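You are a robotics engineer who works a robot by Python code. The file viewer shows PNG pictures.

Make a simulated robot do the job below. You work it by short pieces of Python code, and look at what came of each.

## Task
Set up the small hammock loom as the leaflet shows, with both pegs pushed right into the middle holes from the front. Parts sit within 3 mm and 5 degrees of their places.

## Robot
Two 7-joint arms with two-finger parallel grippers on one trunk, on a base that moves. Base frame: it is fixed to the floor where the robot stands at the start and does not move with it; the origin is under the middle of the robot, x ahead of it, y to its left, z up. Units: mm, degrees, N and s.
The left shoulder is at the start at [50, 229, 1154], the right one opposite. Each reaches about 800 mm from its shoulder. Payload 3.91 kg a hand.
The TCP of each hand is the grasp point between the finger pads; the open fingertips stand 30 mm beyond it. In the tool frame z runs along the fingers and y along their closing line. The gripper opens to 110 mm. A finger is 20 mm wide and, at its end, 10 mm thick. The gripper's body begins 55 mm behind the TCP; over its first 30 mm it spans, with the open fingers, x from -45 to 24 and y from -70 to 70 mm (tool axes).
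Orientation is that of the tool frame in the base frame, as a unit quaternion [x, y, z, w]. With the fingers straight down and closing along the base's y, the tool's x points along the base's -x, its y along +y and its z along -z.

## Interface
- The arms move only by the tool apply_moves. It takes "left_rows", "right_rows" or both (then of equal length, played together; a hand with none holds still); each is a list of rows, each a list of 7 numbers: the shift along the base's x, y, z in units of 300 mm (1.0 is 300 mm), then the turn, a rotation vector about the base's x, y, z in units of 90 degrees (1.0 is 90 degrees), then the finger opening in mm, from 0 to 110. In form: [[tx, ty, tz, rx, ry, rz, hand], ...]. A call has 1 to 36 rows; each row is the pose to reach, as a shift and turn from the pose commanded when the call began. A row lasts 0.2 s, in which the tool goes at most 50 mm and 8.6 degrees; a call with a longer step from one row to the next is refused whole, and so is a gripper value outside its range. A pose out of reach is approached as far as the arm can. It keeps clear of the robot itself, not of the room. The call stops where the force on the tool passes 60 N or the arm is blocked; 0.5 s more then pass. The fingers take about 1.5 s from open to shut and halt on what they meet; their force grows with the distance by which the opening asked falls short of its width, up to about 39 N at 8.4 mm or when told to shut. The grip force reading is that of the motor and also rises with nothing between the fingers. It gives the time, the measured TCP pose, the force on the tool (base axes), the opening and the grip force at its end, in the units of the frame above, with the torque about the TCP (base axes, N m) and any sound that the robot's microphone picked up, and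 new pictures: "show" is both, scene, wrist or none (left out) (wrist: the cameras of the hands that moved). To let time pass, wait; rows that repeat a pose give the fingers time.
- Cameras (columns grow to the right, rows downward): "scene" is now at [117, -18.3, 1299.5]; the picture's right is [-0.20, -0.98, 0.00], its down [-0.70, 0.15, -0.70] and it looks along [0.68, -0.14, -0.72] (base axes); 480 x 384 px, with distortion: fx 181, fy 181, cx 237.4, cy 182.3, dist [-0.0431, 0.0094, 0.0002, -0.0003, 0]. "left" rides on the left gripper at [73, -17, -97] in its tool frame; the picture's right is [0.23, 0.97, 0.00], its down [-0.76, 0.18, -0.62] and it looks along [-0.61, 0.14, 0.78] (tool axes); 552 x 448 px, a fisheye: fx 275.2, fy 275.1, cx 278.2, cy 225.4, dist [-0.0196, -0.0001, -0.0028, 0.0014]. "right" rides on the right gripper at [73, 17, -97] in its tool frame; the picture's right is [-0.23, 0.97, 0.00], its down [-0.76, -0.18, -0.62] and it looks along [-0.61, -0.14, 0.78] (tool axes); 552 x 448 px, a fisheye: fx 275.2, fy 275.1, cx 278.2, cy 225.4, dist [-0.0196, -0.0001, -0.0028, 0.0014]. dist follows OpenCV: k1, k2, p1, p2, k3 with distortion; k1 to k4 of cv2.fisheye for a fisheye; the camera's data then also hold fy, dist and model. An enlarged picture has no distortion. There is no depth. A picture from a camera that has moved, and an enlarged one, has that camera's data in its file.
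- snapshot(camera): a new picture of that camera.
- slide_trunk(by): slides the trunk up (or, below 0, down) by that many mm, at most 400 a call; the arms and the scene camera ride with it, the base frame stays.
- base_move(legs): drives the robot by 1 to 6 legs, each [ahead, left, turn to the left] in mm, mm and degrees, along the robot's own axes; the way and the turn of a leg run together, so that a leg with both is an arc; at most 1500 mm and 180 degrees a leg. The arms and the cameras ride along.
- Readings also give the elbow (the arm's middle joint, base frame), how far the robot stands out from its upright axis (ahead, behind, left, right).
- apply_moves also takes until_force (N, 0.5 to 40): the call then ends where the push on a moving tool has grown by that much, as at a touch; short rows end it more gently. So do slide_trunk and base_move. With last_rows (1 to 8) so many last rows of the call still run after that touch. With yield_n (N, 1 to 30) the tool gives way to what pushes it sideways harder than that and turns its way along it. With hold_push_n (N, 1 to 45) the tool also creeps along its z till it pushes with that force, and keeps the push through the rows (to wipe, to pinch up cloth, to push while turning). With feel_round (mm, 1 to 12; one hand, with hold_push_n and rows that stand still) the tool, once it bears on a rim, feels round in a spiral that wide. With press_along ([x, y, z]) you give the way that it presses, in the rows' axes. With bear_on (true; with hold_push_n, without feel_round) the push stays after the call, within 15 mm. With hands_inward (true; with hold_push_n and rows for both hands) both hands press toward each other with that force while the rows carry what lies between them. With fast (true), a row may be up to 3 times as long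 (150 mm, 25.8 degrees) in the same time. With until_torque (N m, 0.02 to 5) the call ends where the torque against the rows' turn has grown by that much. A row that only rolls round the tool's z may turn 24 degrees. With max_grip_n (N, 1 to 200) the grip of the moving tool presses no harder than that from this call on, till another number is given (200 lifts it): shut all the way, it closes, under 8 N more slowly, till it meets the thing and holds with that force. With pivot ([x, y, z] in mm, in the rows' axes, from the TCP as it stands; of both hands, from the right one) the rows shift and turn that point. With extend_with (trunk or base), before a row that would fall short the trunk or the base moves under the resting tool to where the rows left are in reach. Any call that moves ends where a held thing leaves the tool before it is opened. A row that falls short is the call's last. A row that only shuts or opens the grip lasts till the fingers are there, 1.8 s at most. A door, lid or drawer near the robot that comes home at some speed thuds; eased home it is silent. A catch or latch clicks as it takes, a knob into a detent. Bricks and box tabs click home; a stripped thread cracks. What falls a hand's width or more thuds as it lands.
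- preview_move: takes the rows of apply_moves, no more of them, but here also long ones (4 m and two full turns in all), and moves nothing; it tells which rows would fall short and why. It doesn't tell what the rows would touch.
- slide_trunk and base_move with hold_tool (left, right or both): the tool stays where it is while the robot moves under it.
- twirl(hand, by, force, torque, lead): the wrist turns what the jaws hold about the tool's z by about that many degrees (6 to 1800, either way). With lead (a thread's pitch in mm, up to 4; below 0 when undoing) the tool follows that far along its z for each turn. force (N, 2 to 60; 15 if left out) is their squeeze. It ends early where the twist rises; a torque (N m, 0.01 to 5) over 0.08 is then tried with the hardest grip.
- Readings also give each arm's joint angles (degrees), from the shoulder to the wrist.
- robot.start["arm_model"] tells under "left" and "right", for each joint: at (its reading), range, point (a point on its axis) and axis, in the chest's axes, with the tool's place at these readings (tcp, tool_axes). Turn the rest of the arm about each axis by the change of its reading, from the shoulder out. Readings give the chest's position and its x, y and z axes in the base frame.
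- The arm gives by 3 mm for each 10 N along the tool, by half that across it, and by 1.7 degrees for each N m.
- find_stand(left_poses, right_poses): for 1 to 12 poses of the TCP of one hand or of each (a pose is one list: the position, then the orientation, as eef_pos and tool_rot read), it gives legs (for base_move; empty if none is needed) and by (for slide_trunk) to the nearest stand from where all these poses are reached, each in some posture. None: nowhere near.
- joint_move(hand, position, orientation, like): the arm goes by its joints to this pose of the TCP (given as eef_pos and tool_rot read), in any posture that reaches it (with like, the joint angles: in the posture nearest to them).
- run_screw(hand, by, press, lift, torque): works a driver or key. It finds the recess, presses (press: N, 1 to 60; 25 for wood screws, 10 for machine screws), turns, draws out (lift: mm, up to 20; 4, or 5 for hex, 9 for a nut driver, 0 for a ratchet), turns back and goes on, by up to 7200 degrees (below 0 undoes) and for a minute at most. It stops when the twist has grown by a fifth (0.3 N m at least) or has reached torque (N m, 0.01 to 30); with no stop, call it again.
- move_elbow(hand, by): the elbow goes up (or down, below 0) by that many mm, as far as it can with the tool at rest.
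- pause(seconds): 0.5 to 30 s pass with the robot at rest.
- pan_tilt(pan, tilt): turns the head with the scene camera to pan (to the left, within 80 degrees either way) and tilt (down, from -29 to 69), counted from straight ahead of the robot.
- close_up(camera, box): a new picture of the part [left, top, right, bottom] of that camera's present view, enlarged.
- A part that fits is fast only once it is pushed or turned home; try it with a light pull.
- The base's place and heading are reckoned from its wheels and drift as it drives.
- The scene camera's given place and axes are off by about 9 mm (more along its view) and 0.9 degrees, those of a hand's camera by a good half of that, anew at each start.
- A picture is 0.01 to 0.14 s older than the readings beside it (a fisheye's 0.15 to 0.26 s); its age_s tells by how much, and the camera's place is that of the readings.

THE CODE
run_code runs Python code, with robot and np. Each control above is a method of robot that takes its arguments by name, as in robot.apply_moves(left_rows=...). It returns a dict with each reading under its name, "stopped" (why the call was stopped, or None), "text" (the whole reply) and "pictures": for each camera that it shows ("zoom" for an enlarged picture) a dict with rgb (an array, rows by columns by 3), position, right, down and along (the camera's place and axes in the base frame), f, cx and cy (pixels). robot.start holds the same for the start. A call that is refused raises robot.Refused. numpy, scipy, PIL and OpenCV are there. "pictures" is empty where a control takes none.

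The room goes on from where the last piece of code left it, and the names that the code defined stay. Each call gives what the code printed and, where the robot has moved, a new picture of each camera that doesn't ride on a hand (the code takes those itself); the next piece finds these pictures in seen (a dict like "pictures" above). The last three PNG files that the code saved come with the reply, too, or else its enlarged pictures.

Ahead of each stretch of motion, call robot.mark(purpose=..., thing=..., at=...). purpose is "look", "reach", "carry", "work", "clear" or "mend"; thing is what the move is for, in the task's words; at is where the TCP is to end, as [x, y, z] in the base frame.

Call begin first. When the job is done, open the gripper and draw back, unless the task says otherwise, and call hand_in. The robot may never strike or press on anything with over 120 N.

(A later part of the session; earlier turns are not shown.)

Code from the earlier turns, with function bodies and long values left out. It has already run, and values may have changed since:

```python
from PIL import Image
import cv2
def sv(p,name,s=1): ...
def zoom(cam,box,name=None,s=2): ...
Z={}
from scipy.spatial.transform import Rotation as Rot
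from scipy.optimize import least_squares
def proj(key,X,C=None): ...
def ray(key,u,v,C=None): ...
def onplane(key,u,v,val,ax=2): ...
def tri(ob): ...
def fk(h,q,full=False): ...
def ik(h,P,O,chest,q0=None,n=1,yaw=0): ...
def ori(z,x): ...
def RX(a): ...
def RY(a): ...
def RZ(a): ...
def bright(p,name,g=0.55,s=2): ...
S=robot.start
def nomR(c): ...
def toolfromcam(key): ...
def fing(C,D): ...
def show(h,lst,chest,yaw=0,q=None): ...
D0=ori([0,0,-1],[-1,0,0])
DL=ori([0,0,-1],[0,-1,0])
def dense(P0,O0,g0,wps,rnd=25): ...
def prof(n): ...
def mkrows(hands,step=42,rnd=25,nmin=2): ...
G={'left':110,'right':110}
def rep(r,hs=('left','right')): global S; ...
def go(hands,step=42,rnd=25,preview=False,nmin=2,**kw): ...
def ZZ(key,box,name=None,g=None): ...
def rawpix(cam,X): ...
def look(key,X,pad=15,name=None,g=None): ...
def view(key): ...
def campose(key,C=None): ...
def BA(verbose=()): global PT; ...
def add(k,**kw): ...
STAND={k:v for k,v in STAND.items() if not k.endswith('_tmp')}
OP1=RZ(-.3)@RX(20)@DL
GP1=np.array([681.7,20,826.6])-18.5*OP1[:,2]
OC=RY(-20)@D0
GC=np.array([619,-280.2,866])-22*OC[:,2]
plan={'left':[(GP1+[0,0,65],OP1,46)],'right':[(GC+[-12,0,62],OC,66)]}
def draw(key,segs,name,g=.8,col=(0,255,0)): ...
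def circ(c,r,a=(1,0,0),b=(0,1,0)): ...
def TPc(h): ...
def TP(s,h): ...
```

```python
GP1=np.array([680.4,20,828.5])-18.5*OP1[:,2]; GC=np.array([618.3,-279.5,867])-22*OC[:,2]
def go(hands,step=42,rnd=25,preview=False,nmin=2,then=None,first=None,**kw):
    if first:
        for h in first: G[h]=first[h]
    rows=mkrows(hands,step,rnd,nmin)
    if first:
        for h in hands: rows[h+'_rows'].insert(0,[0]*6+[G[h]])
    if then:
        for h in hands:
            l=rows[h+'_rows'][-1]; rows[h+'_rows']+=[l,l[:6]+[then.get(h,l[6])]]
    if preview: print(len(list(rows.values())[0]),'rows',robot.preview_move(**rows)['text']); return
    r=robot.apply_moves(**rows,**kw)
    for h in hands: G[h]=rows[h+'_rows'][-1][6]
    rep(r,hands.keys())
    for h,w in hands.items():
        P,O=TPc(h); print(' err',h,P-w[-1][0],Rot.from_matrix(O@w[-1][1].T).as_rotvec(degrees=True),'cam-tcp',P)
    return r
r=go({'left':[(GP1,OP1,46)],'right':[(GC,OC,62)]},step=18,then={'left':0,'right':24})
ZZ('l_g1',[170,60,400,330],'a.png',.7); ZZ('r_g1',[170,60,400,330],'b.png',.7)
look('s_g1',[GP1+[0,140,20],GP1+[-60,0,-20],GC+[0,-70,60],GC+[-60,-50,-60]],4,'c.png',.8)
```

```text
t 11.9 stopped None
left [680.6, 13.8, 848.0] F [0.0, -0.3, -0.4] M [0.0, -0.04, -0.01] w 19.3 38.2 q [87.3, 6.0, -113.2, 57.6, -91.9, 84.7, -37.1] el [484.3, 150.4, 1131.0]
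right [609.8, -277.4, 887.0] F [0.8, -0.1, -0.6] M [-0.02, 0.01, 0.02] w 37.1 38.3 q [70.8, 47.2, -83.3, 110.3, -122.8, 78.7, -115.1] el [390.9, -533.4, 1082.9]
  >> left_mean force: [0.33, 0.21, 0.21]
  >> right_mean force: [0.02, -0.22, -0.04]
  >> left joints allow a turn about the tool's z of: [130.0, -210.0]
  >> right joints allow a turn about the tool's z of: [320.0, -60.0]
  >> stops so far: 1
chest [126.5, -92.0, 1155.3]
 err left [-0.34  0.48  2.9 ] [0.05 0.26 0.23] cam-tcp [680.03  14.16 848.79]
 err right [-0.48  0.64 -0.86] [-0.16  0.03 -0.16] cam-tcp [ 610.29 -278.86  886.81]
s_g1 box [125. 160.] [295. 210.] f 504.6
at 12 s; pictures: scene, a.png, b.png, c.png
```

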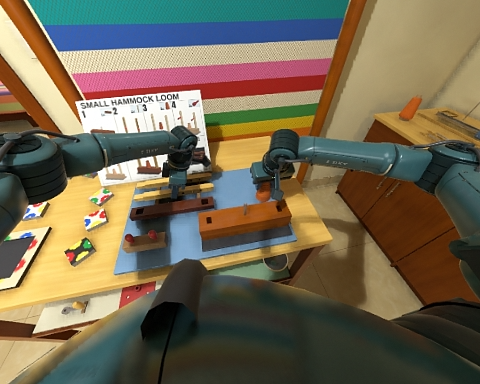

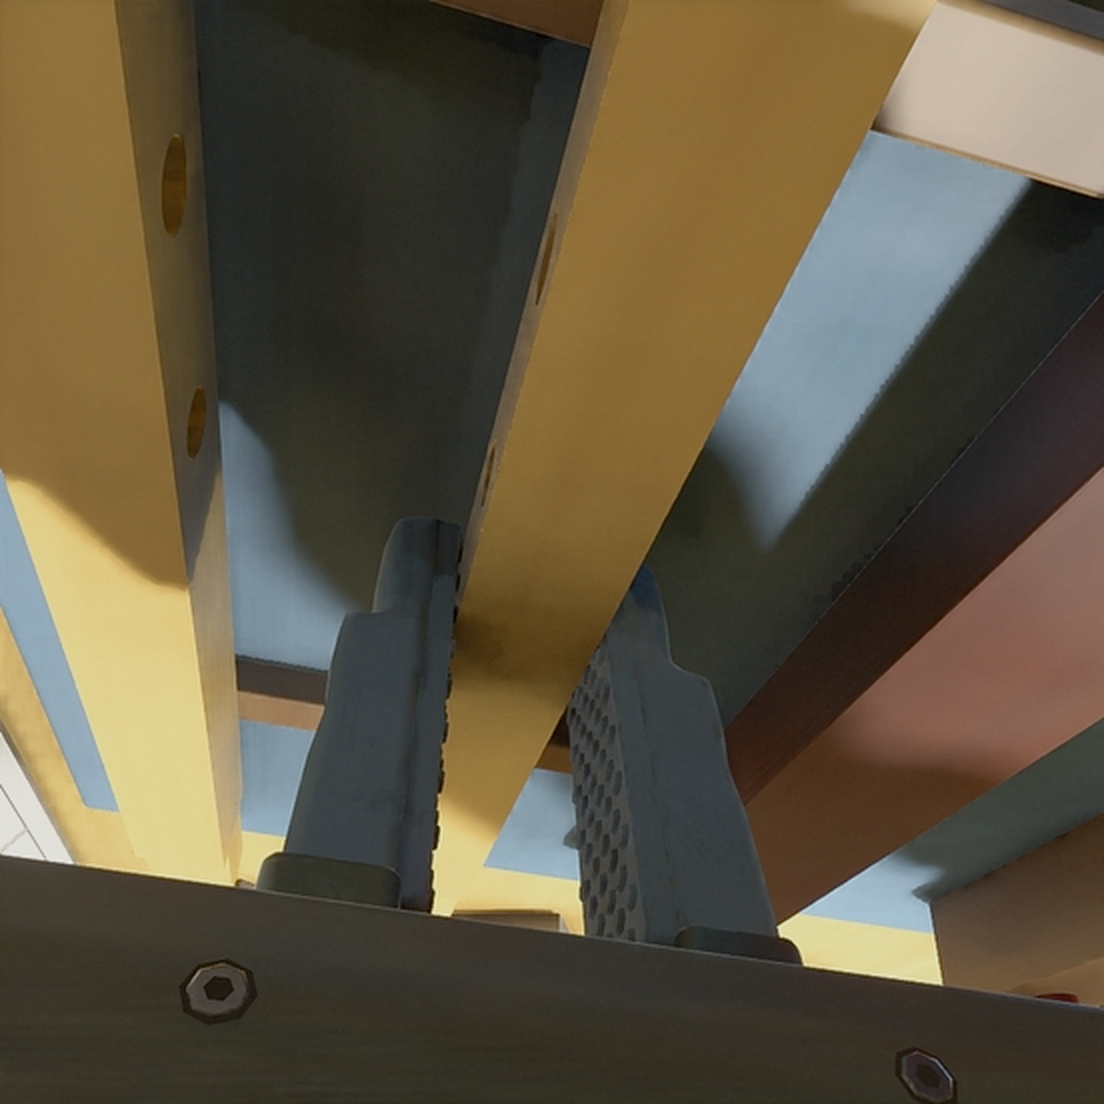

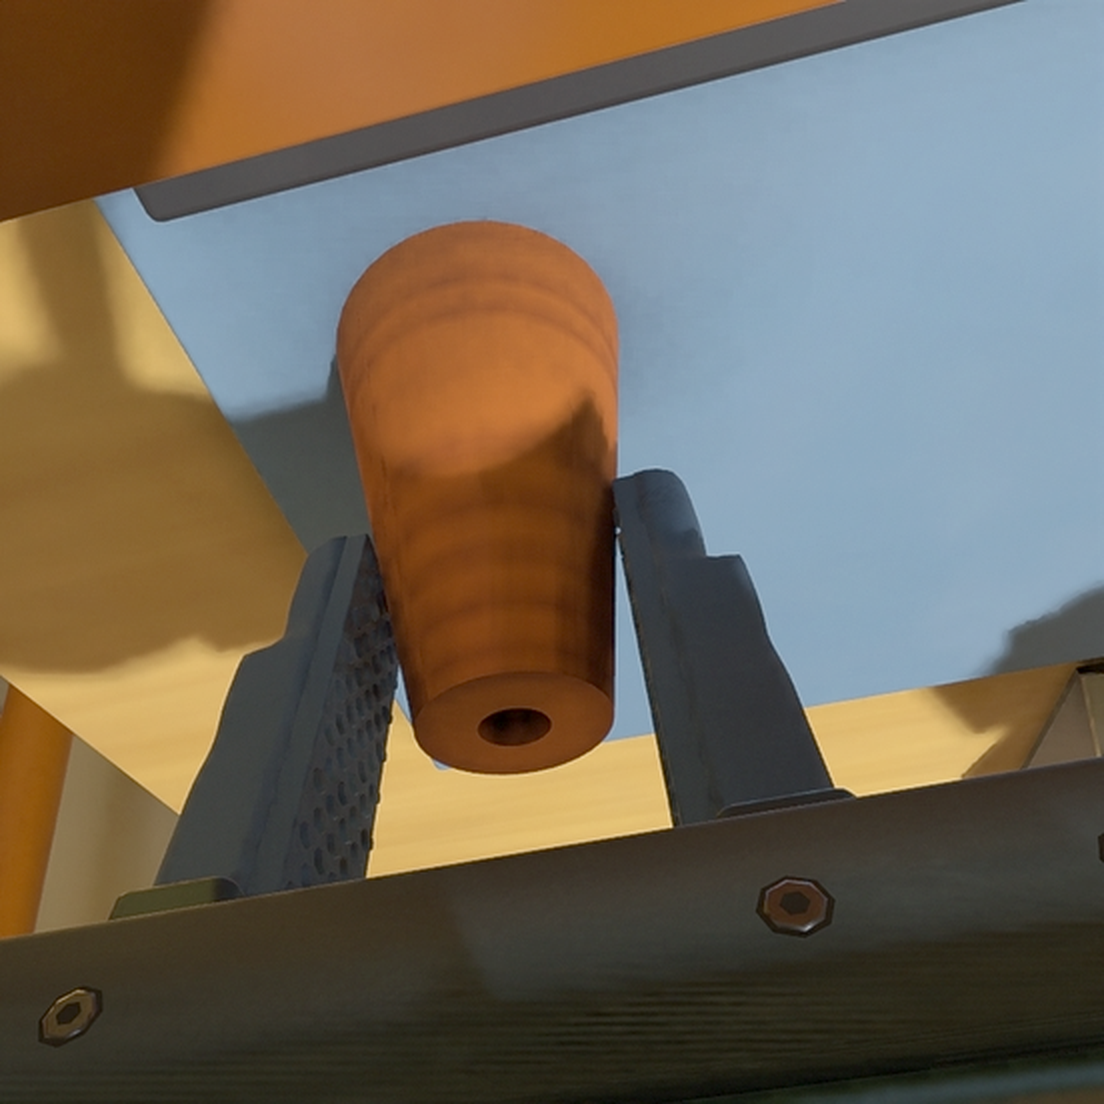

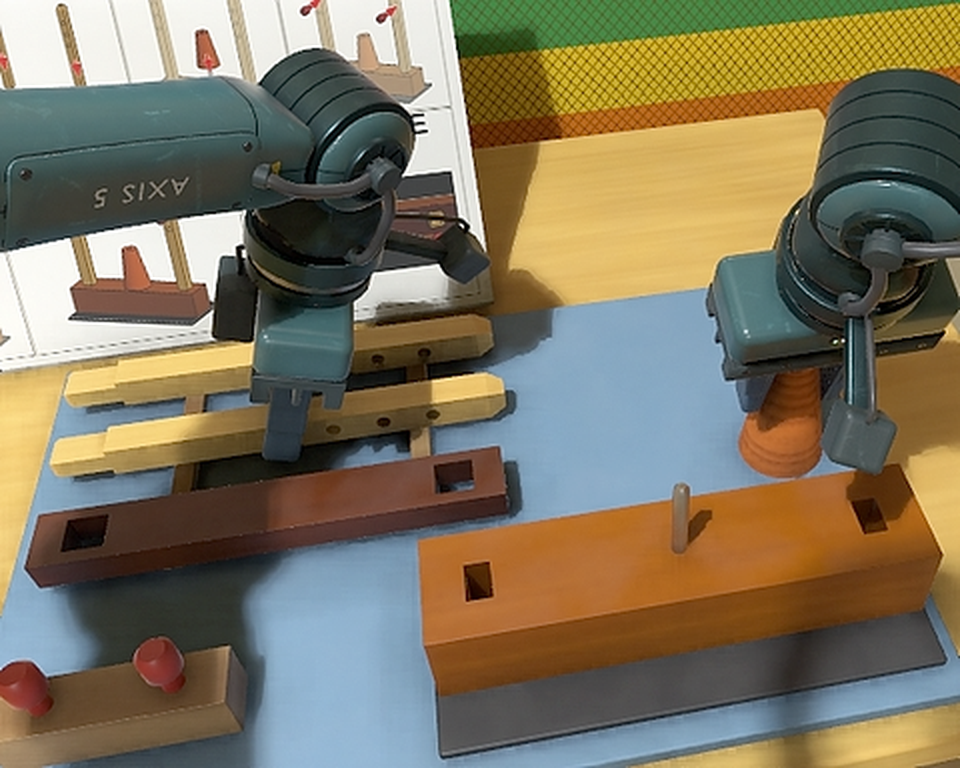

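```python
P,O=TPc('left'); Rp=RZ(-.3)@RX(90); sh=np.array([680.6,120.3,828.7])
HP=(O.T@(sh-P),O.T@Rp); print(HP)
Pr,Or=TPc('right'); HC=(Or.T@(onplane('r_g1',515,727,890.4)-[0,0,80]-Pr),Or.T); print(onplane('r_g1',515,727,890.4))
def mort(s): return np.mean([PT['M'+s+'_'+c] for c in ('fl','fr','bl','br')],0)
YAW=-.52
def toolfor(H,pos,R): O=R@H[1].T; return np.array(pos)-O@H[0],O
Pt,Ot=toolfor(HP,mort('R')+[0,0,32+7],RZ(YAW)); print(Pt,mort('R'),mort('L'))
plan={'left':[(P+[-2,0,75],O,0),([605,-120,1040],RX(-65)@O,0),(Pt+[8,8,45],Ot,0),(Pt,Ot,0)],'right':[(Pr+[0,-3,45],Or,24),([590,-390,955],Or,24),([540,-425,955],Or,24)]}
rows=mkrows(plan); pv=robot.preview_move(**rows)['text']; print(pv,len(rows['left_rows']))
for a,b in zip(rows['left_rows'],rows['right_rows']):
    p=P+np.array(a[:3])*300; o=Rot.from_rotvec(np.array(a[3:6])*90,degrees=True).as_matrix()@O
    print((p+o@(HP[0]+HP[1]@[0,0,-32])).round(0),(p+o@(HP[0]+HP[1]@[0,0,236])).round(0),(Pr+np.array(b[:3])*300).round(0))
```

```text
(array([-92.82,  -0.53,  55.26]), array([[ 0.  , -0.34,  0.94],
       [-1.  ,  0.  ,  0.  ],
       [-0.01, -0.94, -0.34]]))
[ 619.45 -279.89  890.4 ]
[ 517.74 -269.5  1014.89] [ 517.57 -289.59  869.74] [519.38 -88.59 869.74]
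every row is in reach 19
[680. 152. 842.] [ 679. -116.  842.] [ 610. -279.  891.]
[680. 152. 868.] [ 678. -116.  869.] [ 610. -281.  899.]
[677. 147. 895.] [ 675. -121.  905.] [ 610. -283.  911.]
[670. 132. 899.] [ 669. -133.  935.] [ 609. -288.  921.]
[662. 112. 896.] [ 661. -147.  964.] [ 608. -295.  928.]
[654.  90. 893.] [ 653. -159.  992.] [ 606. -304.  934.]
[647.  67. 891.] [ 645. -168. 1019.] [ 604. -316.  938.]
[639.  42. 891.] [ 638. -176. 1046.] [ 602. -328.  942.]
[631.  15. 892.] [ 630. -183. 1072.] [ 599. -340.  944.]
[623. -13. 894.] [ 622. -188. 1097.] [ 597. -353.  947.]
[616. -42. 898.] [ 614. -191. 1121.] [ 593. -365.  949.]
[606. -74. 903.] [ 605. -196. 1142.] [ 589. -377.  952.]
[ 591. -116.  907.] [ 590. -210. 1158.] [ 583. -387.  953.]
[ 572. -165.  910.] [ 571. -232. 1169.] [ 575. -397.  954.]
[ 552. -215.  914.] [ 551. -253. 1179.] [ 566. -405.  955.]
[ 534. -260.  915.] [ 534. -273. 1182.] [ 556. -413.  955.]
[ 524. -281.  902.] [ 524. -283. 1170.] [ 548. -419.  955.]
[ 519. -287.  886.] [ 519. -288. 1154.] [ 543. -423.  955.]
[ 518. -290.  877.] [ 518. -290. 1145.] [ 540. -425.  955.]
at 12 s; pictures: scene
```

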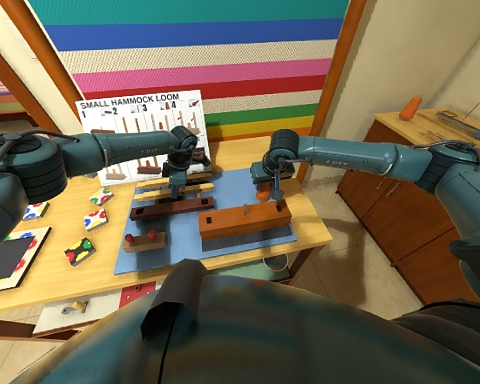

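```python
plan['left'][1]=([605,-120,1055],RX(-65)@O,0)
robot.mark(purpose='carry',thing='first post to the right mortise',at=(Pt-[0,0,39]).round().tolist())
r=go(plan)
def postsegs(pos,R):
    h=10.3; sg=[]
    def rect(a,b,z): return [[-a,-b,z],[a,-b,z],[a,b,z],[-a,b,z],[-a,-b,z]]
    sg+=[rect(h,h,0),rect(h,h,225.5),rect(h,6.3,-28),rect(8,4,-32)]
    for x in (-h,h):
        for s in (-1,1): sg+=[[[x,s*h,0],[x,s*h,225.5]],[[x,s*6.3,0],[x,s*6.3,-28]]]
    for z in (130,160,190): sg.append(circ([-h,0,z],4,(0,1,0),(0,0,1)))
    return [pos+np.array(s)@R.T for s in sg]
def held(h,H): P,O=TPc(h); return P+O@H[0],O@H[1]
m=mort('R'); box=[m+[x,y,z] for x in(-22,22) for y in(-22,22) for z in(-5,55)]
look('s_i1',box,3,'a.png',.8); look('r_i1',box,3,'b.png',.8)
look('s_i1w',[m+[0,0,-20],m+[0,60,290],m+[0,-60,290],m+[0,150,0]],3); draw('s_i1w',postsegs(*held('left',HP)),'c.png')
```

```text
t 16.3 stopped None
left [517.7, -269.3, 1013.6] F [1.1, -0.2, 0.5] M [0.01, 0.0, -0.02] w 19.2 38.9 q [74.3, 16.5, -86.5, 101.1, -88.4, 22.5, -17.6] el [468.6, 205.8, 1070.2]
right [538.3, -423.6, 955.9] F [-0.5, -0.8, -0.7] M [0.02, 0.02, -0.01] w 37.1 39.3 q [73.3, 79.9, -75.9, 125.5, -108.3, 76.0, -132.8] el [247.4, -622.5, 1136.6]
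  >> left joints allow a turn about the tool's z of: [150.0, -330.0]
  >> right joints allow a turn about the tool's z of: [300.0, -40.0]
  >> stops so far: 1
chest [126.5, -92.0, 1154.6]
 err left [-1.45  2.21 -1.64] [-0.32 -0.2   0.21] cam-tcp [ 516.29 -267.29 1013.25]
 err right [-1.17  0.55  1.89] [ 0.08 -0.    0.12] cam-tcp [ 538.83 -424.45  956.89]
s_i1 box [266. 186.] [296. 220.] f 2029.8
r_i1 box [415.  27.] [533. 140.] f 308.4
s_i1w box [224. 104.] [339. 220.] f 587.6
at 16 s; pictures: scene, a.png, b.png, c.png
```

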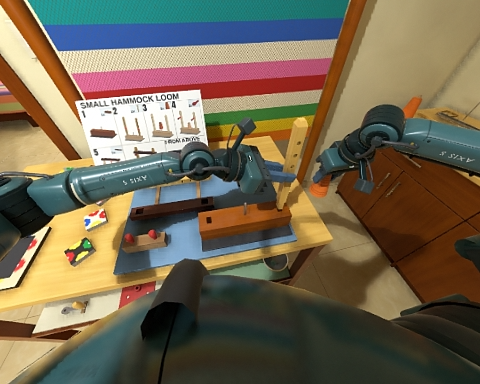

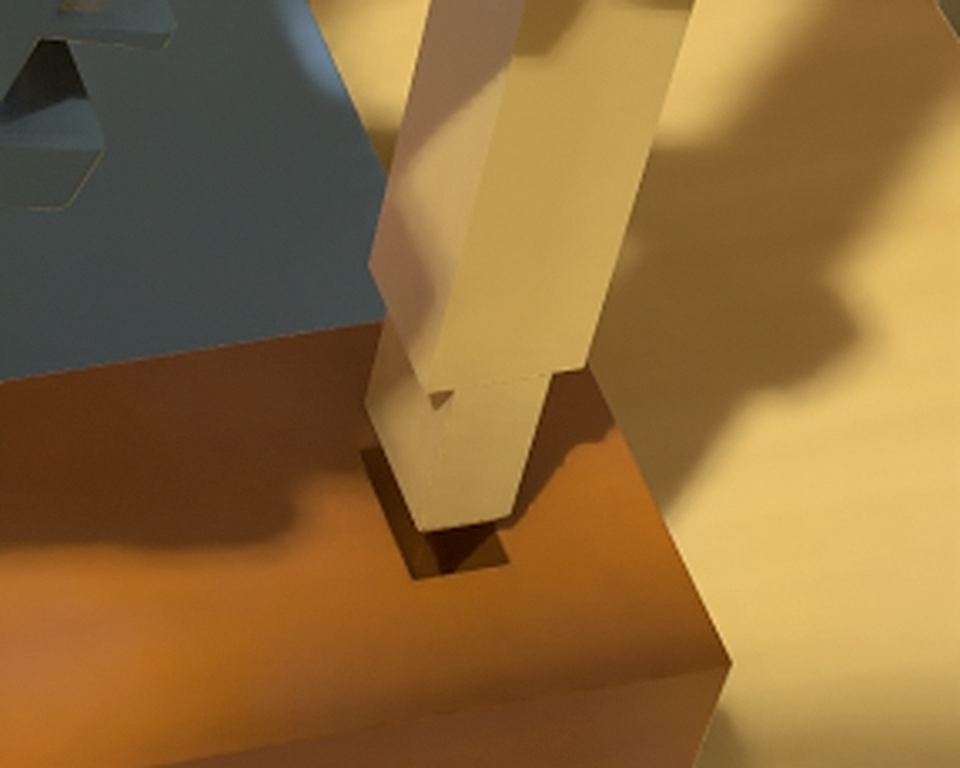

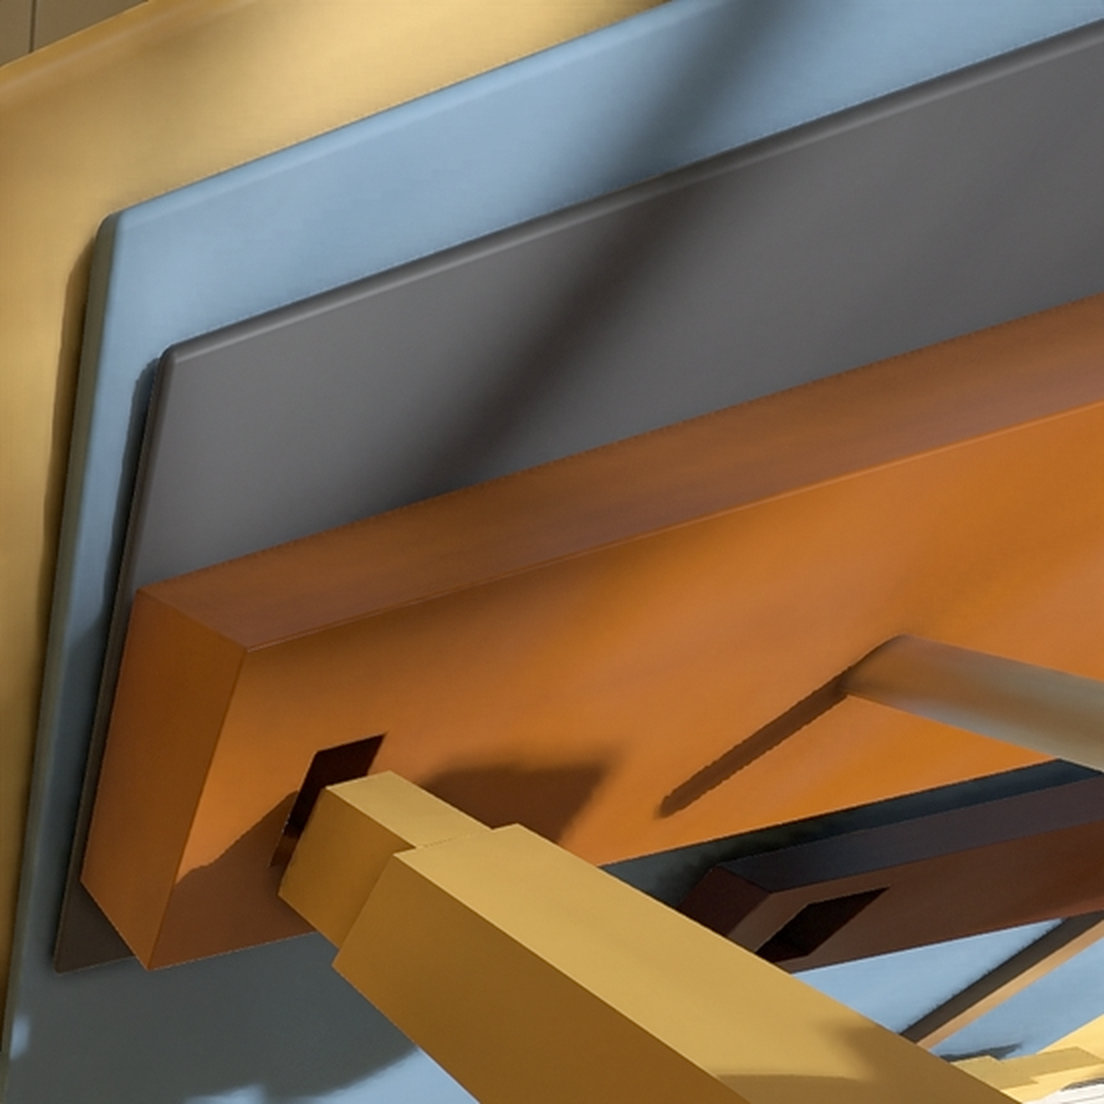

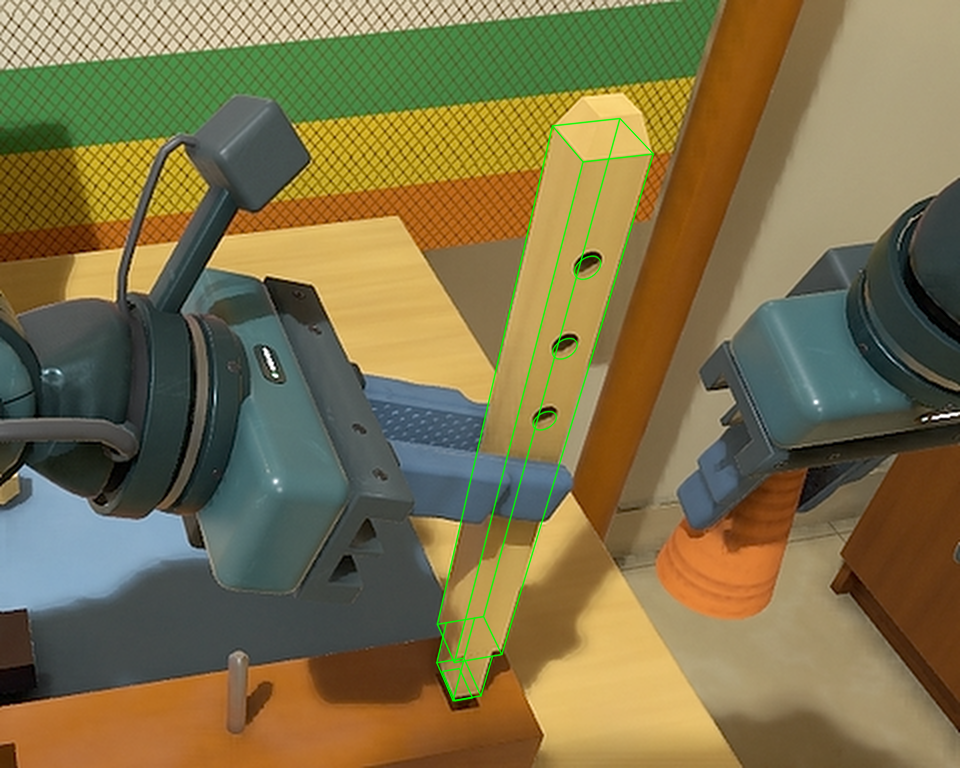

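```python
add('r_i1',MR_fr=(316,751),MR_fl=(387,732),MR_br=(270,868),B_fr=(247,651),B_br=(150,970),R_fr=(771,893),HR_fr=(808,904),HR_fl=(892,886))
add('s_i1',MR_fl=(412,581),MR_fr=(510,563),MR_bl=(360,450),B_fr=(732,663))
BA(('MR',))
def fitpose(obs,pos,R,sp=3,sr=1):
    def f(x):
        RR=Rot.from_rotvec(x[3:],degrees=True).as_matrix()@R
        return np.concatenate([(proj(k,pos+x[:3]+RR@np.array(X,float))-[u,v])/max(1.,Z[k]['f']*2/1800) for k,X,u,v in obs]+[x[:3]/sp,x[3:]/sr])
    s=least_squares(f,np.zeros(6)); print('fit',s.x,'res',s.fun.round(1)); return pos+s.x[:3],Rot.from_rotvec(s.x[3:],degrees=True).as_matrix()@R
for nm,a,b in (('ten fl',(420,532),(393,769)),('ten fr',(512,515),(326,786)),('sh fl',(428,396),(519,824)),('sh fr',(586,367),(395,854)),('m fl',(412,581),(387,732)),('m fr',(510,563),(316,751))): print(nm,tri([('s_i1',*a),('r_i1',*b)]))
h=10.3;t=6.3;e=-28.5
obs=[('s_i1',[-h,t,e],420,532),('s_i1',[-h,-t,e],512,515),('s_i1',[h,t,e],364,405),('s_i1',[-h,h,0],428,396),('s_i1',[-h,-h,0],586,367),('s_i1',[h,h,0],368,263),
('r_i1',[-h,-t,e],326,786),('r_i1',[-h,t,e],393,769),('r_i1',[h,-t,e],278,897),('r_i1',[-h,-h,0],395,854),('r_i1',[-h,h,0],519,824),('r_i1',[h,-h,0],332,964),
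('s_i1w',[-h,0,130],544,415),('s_i1w',[-h,0,160],565,344),('s_i1w',[-h,0,190],587,263)]
pp,RR=fitpose(obs,*held('left',HP)); print(pp+RR@[0,0,-30]-mort('R'),Rot.from_matrix(RR).as_rotvec(degrees=True))
```

```text
s [ 3.13  4.69  0.71 -0.16 -0.28 -0.01]
l [-1.5  -3.21 -4.58 -0.38  0.26  0.14]
r [ 0.21  3.22 -2.31  0.21  0.61  0.08]
('s', np.float64(117.0), np.float64(-18.3), np.float64(1299.5)) [ 0.32  0.15 -0.14  0.    0.02  0.02]
0 [-0.42  0.32  0.06]
('l', np.float64(394.0), np.float64(52.9), np.float64(1260.1)) [ 0.24  0.13  0.19 -0.05 -0.03  0.01]
('l', np.float64(520.8), np.float64(-38.2), np.float64(1260.7)) [-0.2   0.14  0.63  0.01 -0.01 -0.  ]
('s', np.float64(243.3), np.float64(-109.9), np.float64(1299.5)) [-0.16 -0.1   0.08 -0.   -0.   -0.03]
('r', np.float64(406.3), np.float64(-296.2), np.float64(1173.5)) [ 0.21  0.55  0.2  -0.06 -0.02 -0.03]
('l', np.float64(697.6), np.float64(-88.6), np.float64(972.1)) [-0.09 -0.4  -1.17  0.02  0.05  0.  ]
('r', np.float64(280.6), np.float64(-205.9), np.float64(1173.4)) [ 0.02  0.14 -0.05  0.02  0.07  0.01]
('r', np.float64(437.1), np.float64(-407.3), np.float64(1023.1)) [-0.41  0.43  0.08 -0.   -0.03  0.03]
('s', np.float64(243.4), np.float64(-109.9), np.float64(1299.0)) [-0.15 -0.05  0.04  0.01 -0.03  0.01]
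('r', np.float64(499.0), np.float64(-264.0), np.float64(1016.4)) [ 0.17 -1.49 -0.28  0.05  0.02  0.  ]
('s', np.float64(243.3), np.float64(-109.9), np.float64(1299.7)) [ 0.04  0.07  0.02 -0.01  0.   -0.  ]
cost 164.6220322948944 693 225
MR_fl [ 506.81 -282.7   869.7 ] [0.52 0.34 0.53] [1.0, 2.3, 0.9, 0.8, 1.4, 1.1, 0.7, 0.9]
MR_fr [ 506.82 -295.78  869.57] [0.53 0.35 0.54] [0.9, 0.4, 1.2, 0.1, 1.4, 1.0, 1.2, 1.4]
MR_bl [ 527.78 -283.19  869.69] [0.53 0.34 0.54] [1.8, 0.4, 0.4, 0.7, 1.1, 0.8, 0.5, 1.8]
MR_br [ 527.81 -296.35  869.68] [0.54 0.36 0.54] [1.3, 0.9, 1.7, 1.2, 0.7, 0.9, 0.2, 2.1]
ten fl [ 510.01 -283.53  876.45]
ten fr [ 510.09 -295.83  876.24]
sh fl [ 509.93 -279.58  905.77]
sh fr [ 509.78 -299.6   906.02]
m fl [ 506.86 -282.66  869.52]
m fr [ 506.93 -295.81  869.35]
fit [ 3.8  -1.75 -1.65 -0.01  0.15 -0.15] res [-0.5 -3.4  1.1 -3.1 -0.4 -4.4 -1.9 -2.4  0.1 -1.7 -1.1 -1.5  1.1 -0.6  1.7 -1.4  0.9 -1.8 -3.8 -2.4  0.2 -4.3 -3.   1.   0.3  0.5 -0.9 -0.1 -0.7  0.5  1.3
 -0.6 -0.6 -0.   0.2 -0.2]
[ 3.09 -0.39  5.91] [-0.33 -0.05 -0.47]
at 16 s; pictures: none, as the robot has not moved
```

```python
look('r_i1t',[pp+[0,0,60],pp+[0,0,200]],25,'a.png',.8); look('l_i1t',[pp+[0,0,100],pp+[0,0,240]],35,'b.png',.8); look('s_i1t',[pp+[0,0,115],pp+[0,0,240]],8,'c.png',1.2)
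```

```text
r_i1t box [511. 137.] [552. 448.] f 203.8
l_i1t box [237.   0.] [415. 231.] f 427.6
s_i1t box [281. 108.] [311. 176.] f 1007.0
at 16 s; pictures: a.png, b.png, c.png
```

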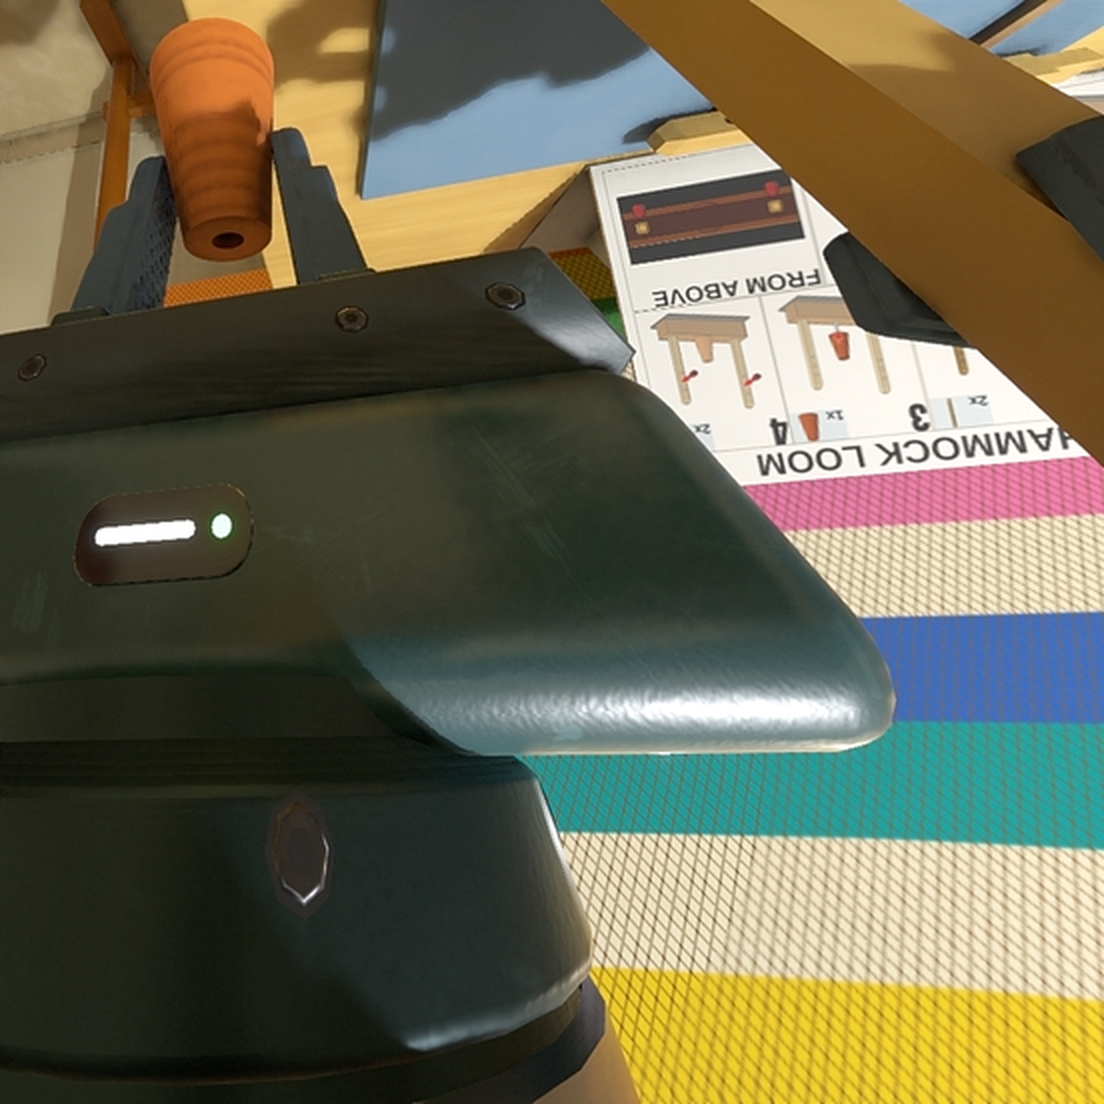

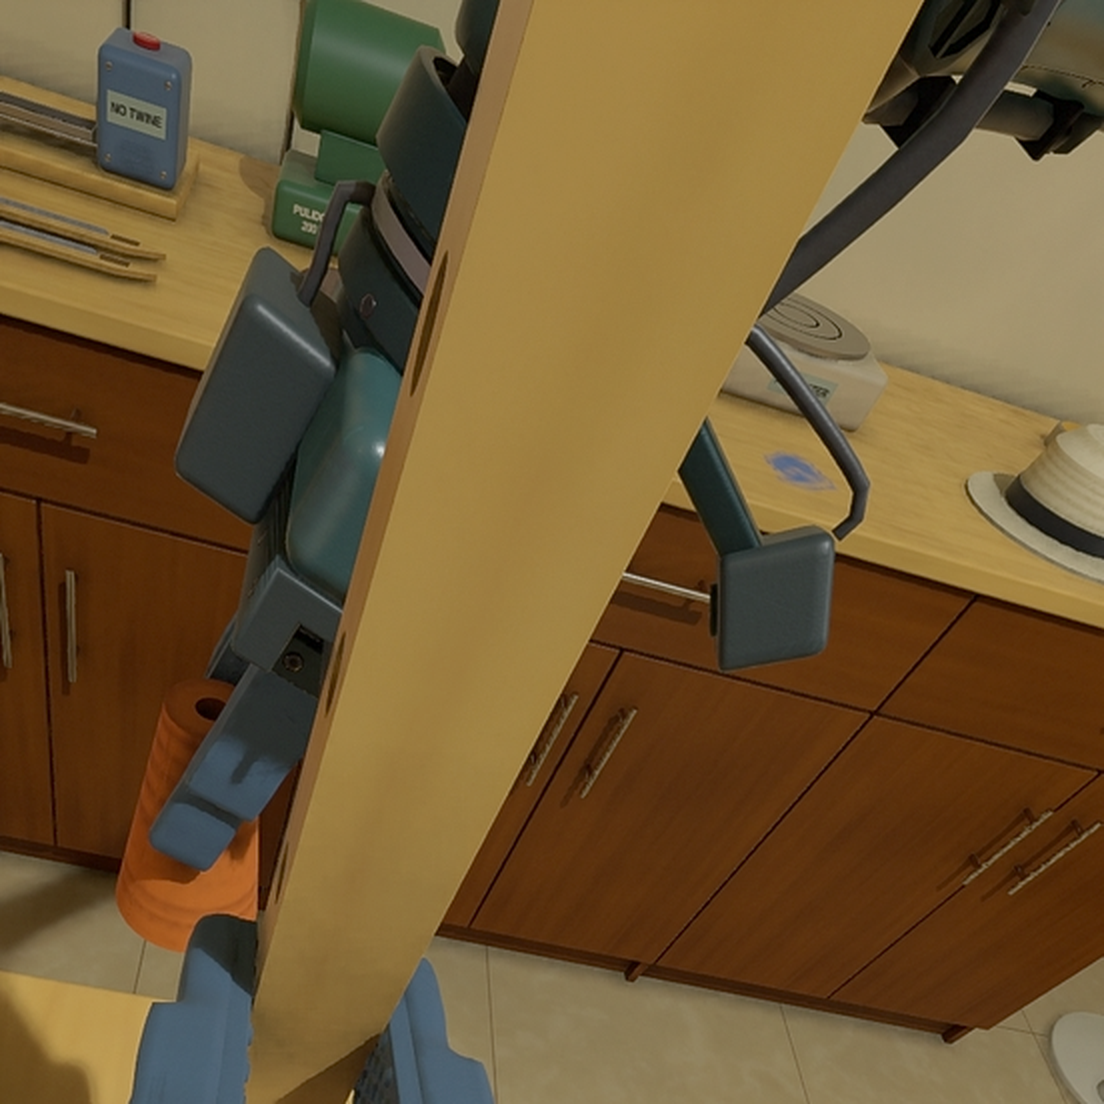

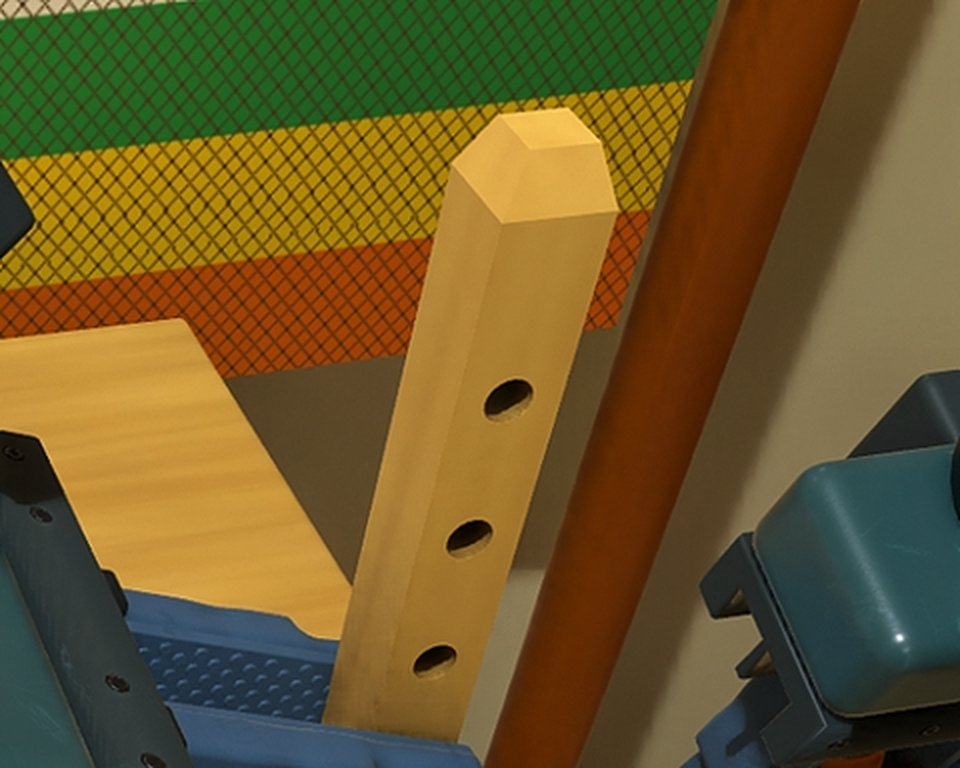

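```python
def fitpose(obs,pos,R,lines=(),sp=3,sr=1):
    def f(x):
        RR=Rot.from_rotvec(x[3:],degrees=True).as_matrix()@R; W=lambda X:pos+x[:3]+RR@np.array(X,float)
        r=[(proj(k,W(X))-[u,v])/max(1.,Z[k]['f']*2/1800) for k,X,u,v in obs]
        for k,A,B,u,v in lines:
            a,b=proj(k,W(A)),proj(k,W(B)); d=(b-a)/np.linalg.norm(b-a); r.append([d[0]*(v-a[1])-d[1]*(u-a[0])])
        return np.concatenate(r+[x[:3]/sp,x[3:]/sr])
    s=least_squares(f,np.zeros(6)); print('fit',s.x,'res',s.fun.round(1)); return pos+s.x[:3],Rot.from_rotvec(s.x[3:],degrees=True).as_matrix()@R
h=10.05;t=6.15;e=-29.5
obs=[('s_i1',[-h,t,e],420,532),('s_i1',[-h,-t,e],512,515),('s_i1',[h,t,e],364,405),('s_i1',[-h,h,0],428,396),('s_i1',[-h,-h,0],586,367),('s_i1',[h,h,0],368,263),
('r_i1',[-h,-t,e],326,786),('r_i1',[-h,t,e],393,769),('r_i1',[h,-t,e],278,897),('r_i1',[-h,-h,0],395,854),('r_i1',[-h,h,0],519,824),('r_i1',[h,-h,0],332,964),
('s_i1t',[-h,0,130],435,661),('s_i1t',[-h,0,160],470,539),('s_i1t',[-h,0,190],508,400),('s_i1t',[-h,h,225],501,223),('s_i1t',[-h,-h,225],617,211),('s_i1t',[h,h,225],451,163)]
def E(x,y): return [x,y,40],[x,y,100]
ln=[('r_i1t',*E(h,-h),600,0),('r_i1t',*E(h,-h),1103,457),('r_i1t',*E(-h,-h),728,0),('r_i1t',*E(-h,-h),1103,243)]
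pp,RR=fitpose(obs,*held('left',HP),ln); print(pp+RR@[0,0,-30]-mort('R'),Rot.from_matrix(RR).as_rotvec(degrees=True))
ll=[('l_i1t',*E(h,h),533,0),('l_i1t',*E(h,h),285,880),('l_i1t',*E(-h,h),921,0),('l_i1t',*E(-h,h),421,960)]
p2,R2=fitpose([('l_i1t',[h,0,190],429,322),('l_i1t',[h,0,160],336,672),('l_i1t',[h,0,130],281,875)],*held('left',HP),ll); print(p2+R2@[0,0,-30]-mort('R'),Rot.from_matrix(R2).as_rotvec(degrees=True))
print(pp+RR@[0,0,100],p2+R2@[0,0,100])
def fkw(h):
    p,o=fk(h,S[h+'_joint angles']); A=np.array(S['chest axes']).T; return A@p+S['chest position']
print(fkw('left'),fkw('right'),S['chest axes'])
```

```text
fit [ 3.66 -1.71 -1.08 -0.14 -0.25  0.76] res [ 0.  -3.1  0.4 -3.3 -0.1 -2.9 -0.3 -3.6 -0.3 -3.5  0.1 -1.5 -1.6  1.1 -2.4 -0.5  1.6 -3.2 -2.2  0.4 -0.1 -2.9  1.7  1.1  0.3 -0.1 -0.3 -0.3  0.1  1.1  0.5
  1.7  0.1 -0.4 -1.6  1.5  1.3 -3.9 12.  -1.2  1.2 -0.6 -0.4 -0.1 -0.3  0.8]
[ 3.17 -0.42  6.48] [-0.46 -0.46  0.44]
fit [ 1.51  3.47 -1.32  0.99 -0.05 -1.07] res [ 0.6 -0.2 -1.2  1.  -0.4 -1.2  0.2 -1.3  0.   0.2  0.5  1.2 -0.4  1.  -0.1 -1.1]
[0.91 5.35 6.24] [ 0.66 -0.25 -1.39]
[ 519.43 -288.89 1006.13] [ 517.63 -285.65 1005.89]
[ 517.89 -269.23 1014.37] [ 538.51 -424.36  956.97] [[1.0, 0.0001, -0.0001], [-0.0001, 1.0, 0.0], [0.0001, 0.0, 1.0]]
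at 16 s; pictures: none, as the robot has not moved
```

```python
def rel(h,steps,**kw):
    rows=[]
    for s in steps:
        s=list(s)+[0]*(6-len(s)) if len(s)<6 else list(s)
        if len(s)==7: G[h]=s[6]
        rows.append([s[0]/300,s[1]/300,s[2]/300,s[3]/90,s[4]/90,s[5]/90,G[h]])
    P0=TPc(h)[0]; r=robot.apply_moves(**{h+'_rows':rows},**kw); rep(r,[h]); P=TPc(h)[0]; print('moved',P-P0,'now',P); return r
P,O=TPc('left'); piv=(pp+RR@[0,0,-30]-P).tolist()
robot.mark(purpose='work',thing='first post into the right mortise',at=(P+[-2.7,.4,-37]).round().tolist())
r=rel('left',[[-2.7,.4,0,.3,.3,0]]+[[-2.7,.4,-z,.3,.3,0] for z in (1,4,8,12,16,20,24,28,32,35,38,41)],pivot=piv,until_force=9)
look('s_i2',box,3,'a.png',.8); look('r_i2',box,3,'b.png',.8)
```

```text
t 19.3 stopped None
left [516.9, -269.7, 978.2] F [-1.8, 1.0, 6.6] M [-0.01, 0.17, -0.06] w 19.2 39.2 q [70.6, 16.1, -88.4, 98.8, -86.3, 20.6, -23.6] el [461.0, 203.8, 1053.9]
  >> left joints allow a turn about the tool's z of: [150.0, -330.0]
  >> stops so far: 1
chest [125.9, -91.8, 1155.0]
moved [ -1.18  -0.58 -34.76] now [ 515.11 -267.87  978.49]
s_i2 box [266. 186.] [296. 220.] f 2029.8
r_i2 box [415.  27.] [533. 140.] f 308.4
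at 19 s; pictures: scene, a.png, b.png
```

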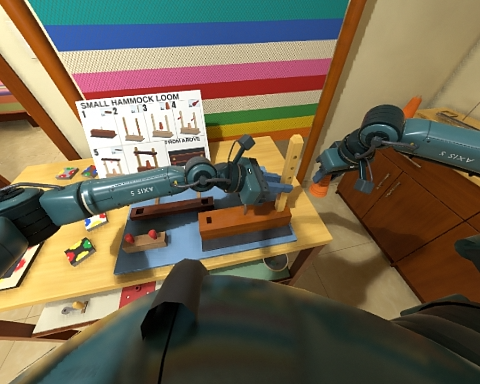

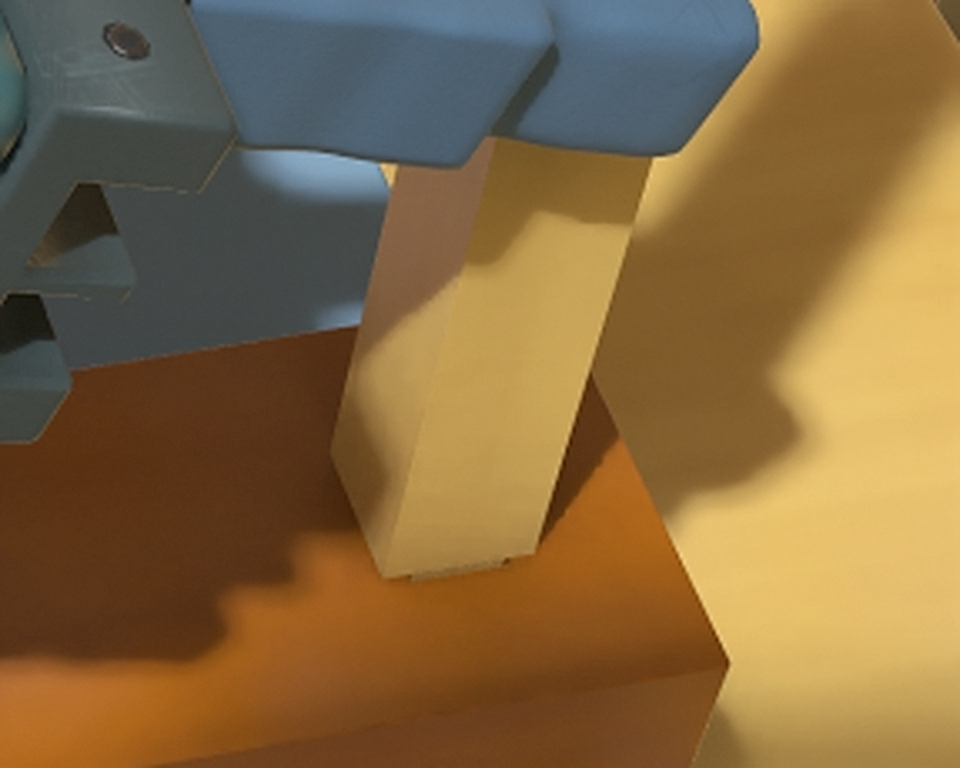

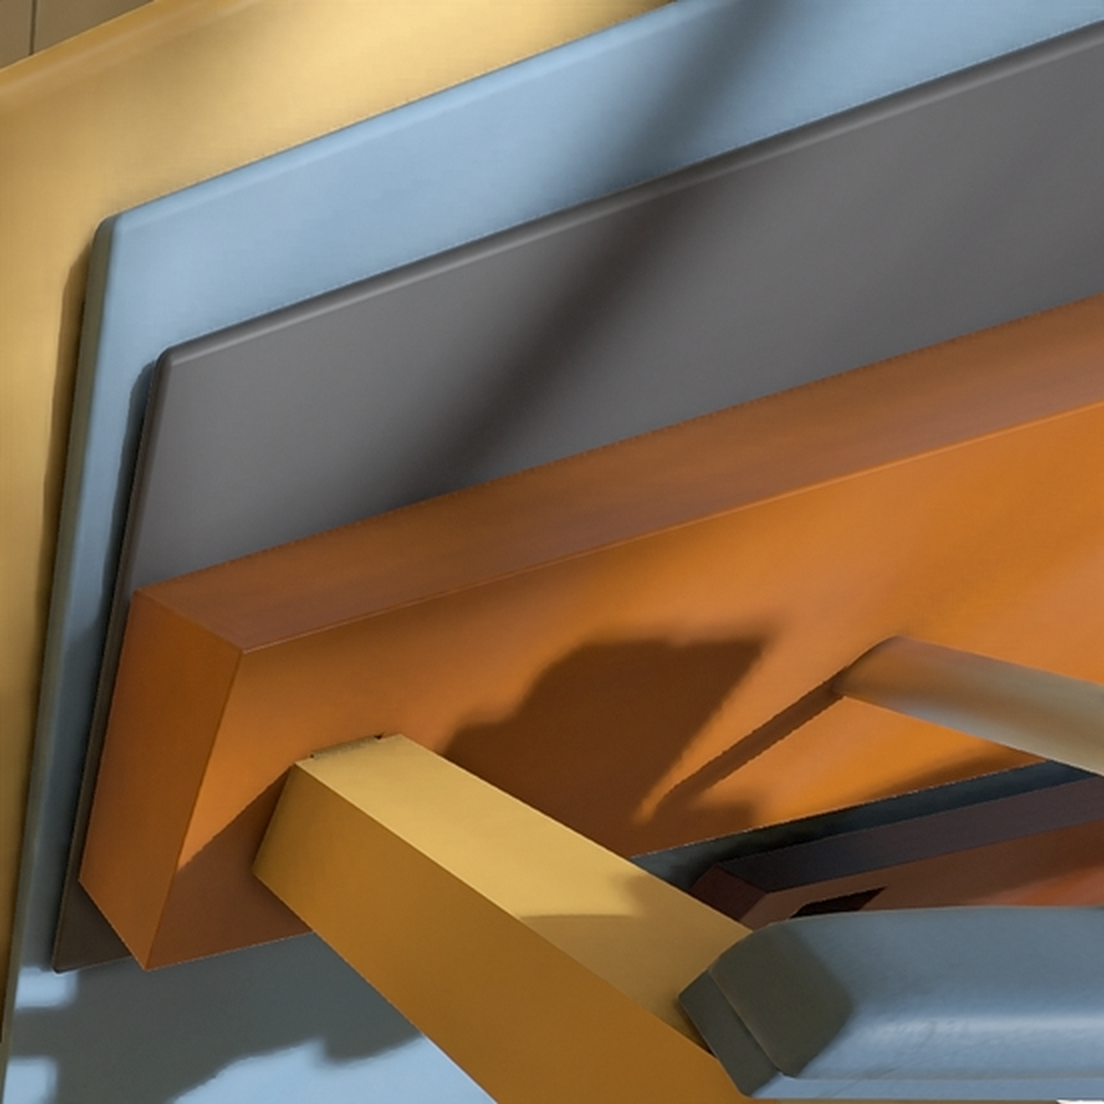

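```python
r=rel('left',[[-.7,0,-z] for z in (2,4,6,8,10,10,10)],until_force=16)
look('s_i3',box,3,'a.png',.8); look('r_i3',box,3,'b.png',.8); ZZ('l_i3',[237,0,415,231],'c.png',.8)
```

```text
t 21.1 stopped stopped in row 6 (left hand): the force on the tool changed by as much as was asked; the commanded pose now lies on the row's line, as far along as the tool got
left [516.6, -268.8, 977.1] F [-1.7, 1.0, 3.5] M [0.03, 0.17, -0.04] w 19.2 38.9 q [69.6, 16.3, -88.0, 99.0, -86.2, 19.8, -24.9] el [461.8, 204.4, 1050.3]
  >> left joints allow a turn about the tool's z of: [140.0, -340.0]
  >> stops so far: 1
  >> stopped in row 6 (left hand): the force on the tool changed by as much as was asked; the commanded pose now lies on the row's line, as far along as the tool got
chest [126.1, -91.9, 1154.7]
moved [ 0.52 -1.37 -0.62] now [ 515.64 -269.24  977.87]
s_i3 box [266. 186.] [296. 220.] f 2029.8
r_i3 box [415.  26.] [533. 140.] f 308.4
at 21 s; pictures: scene, a.png, b.png, c.png
```

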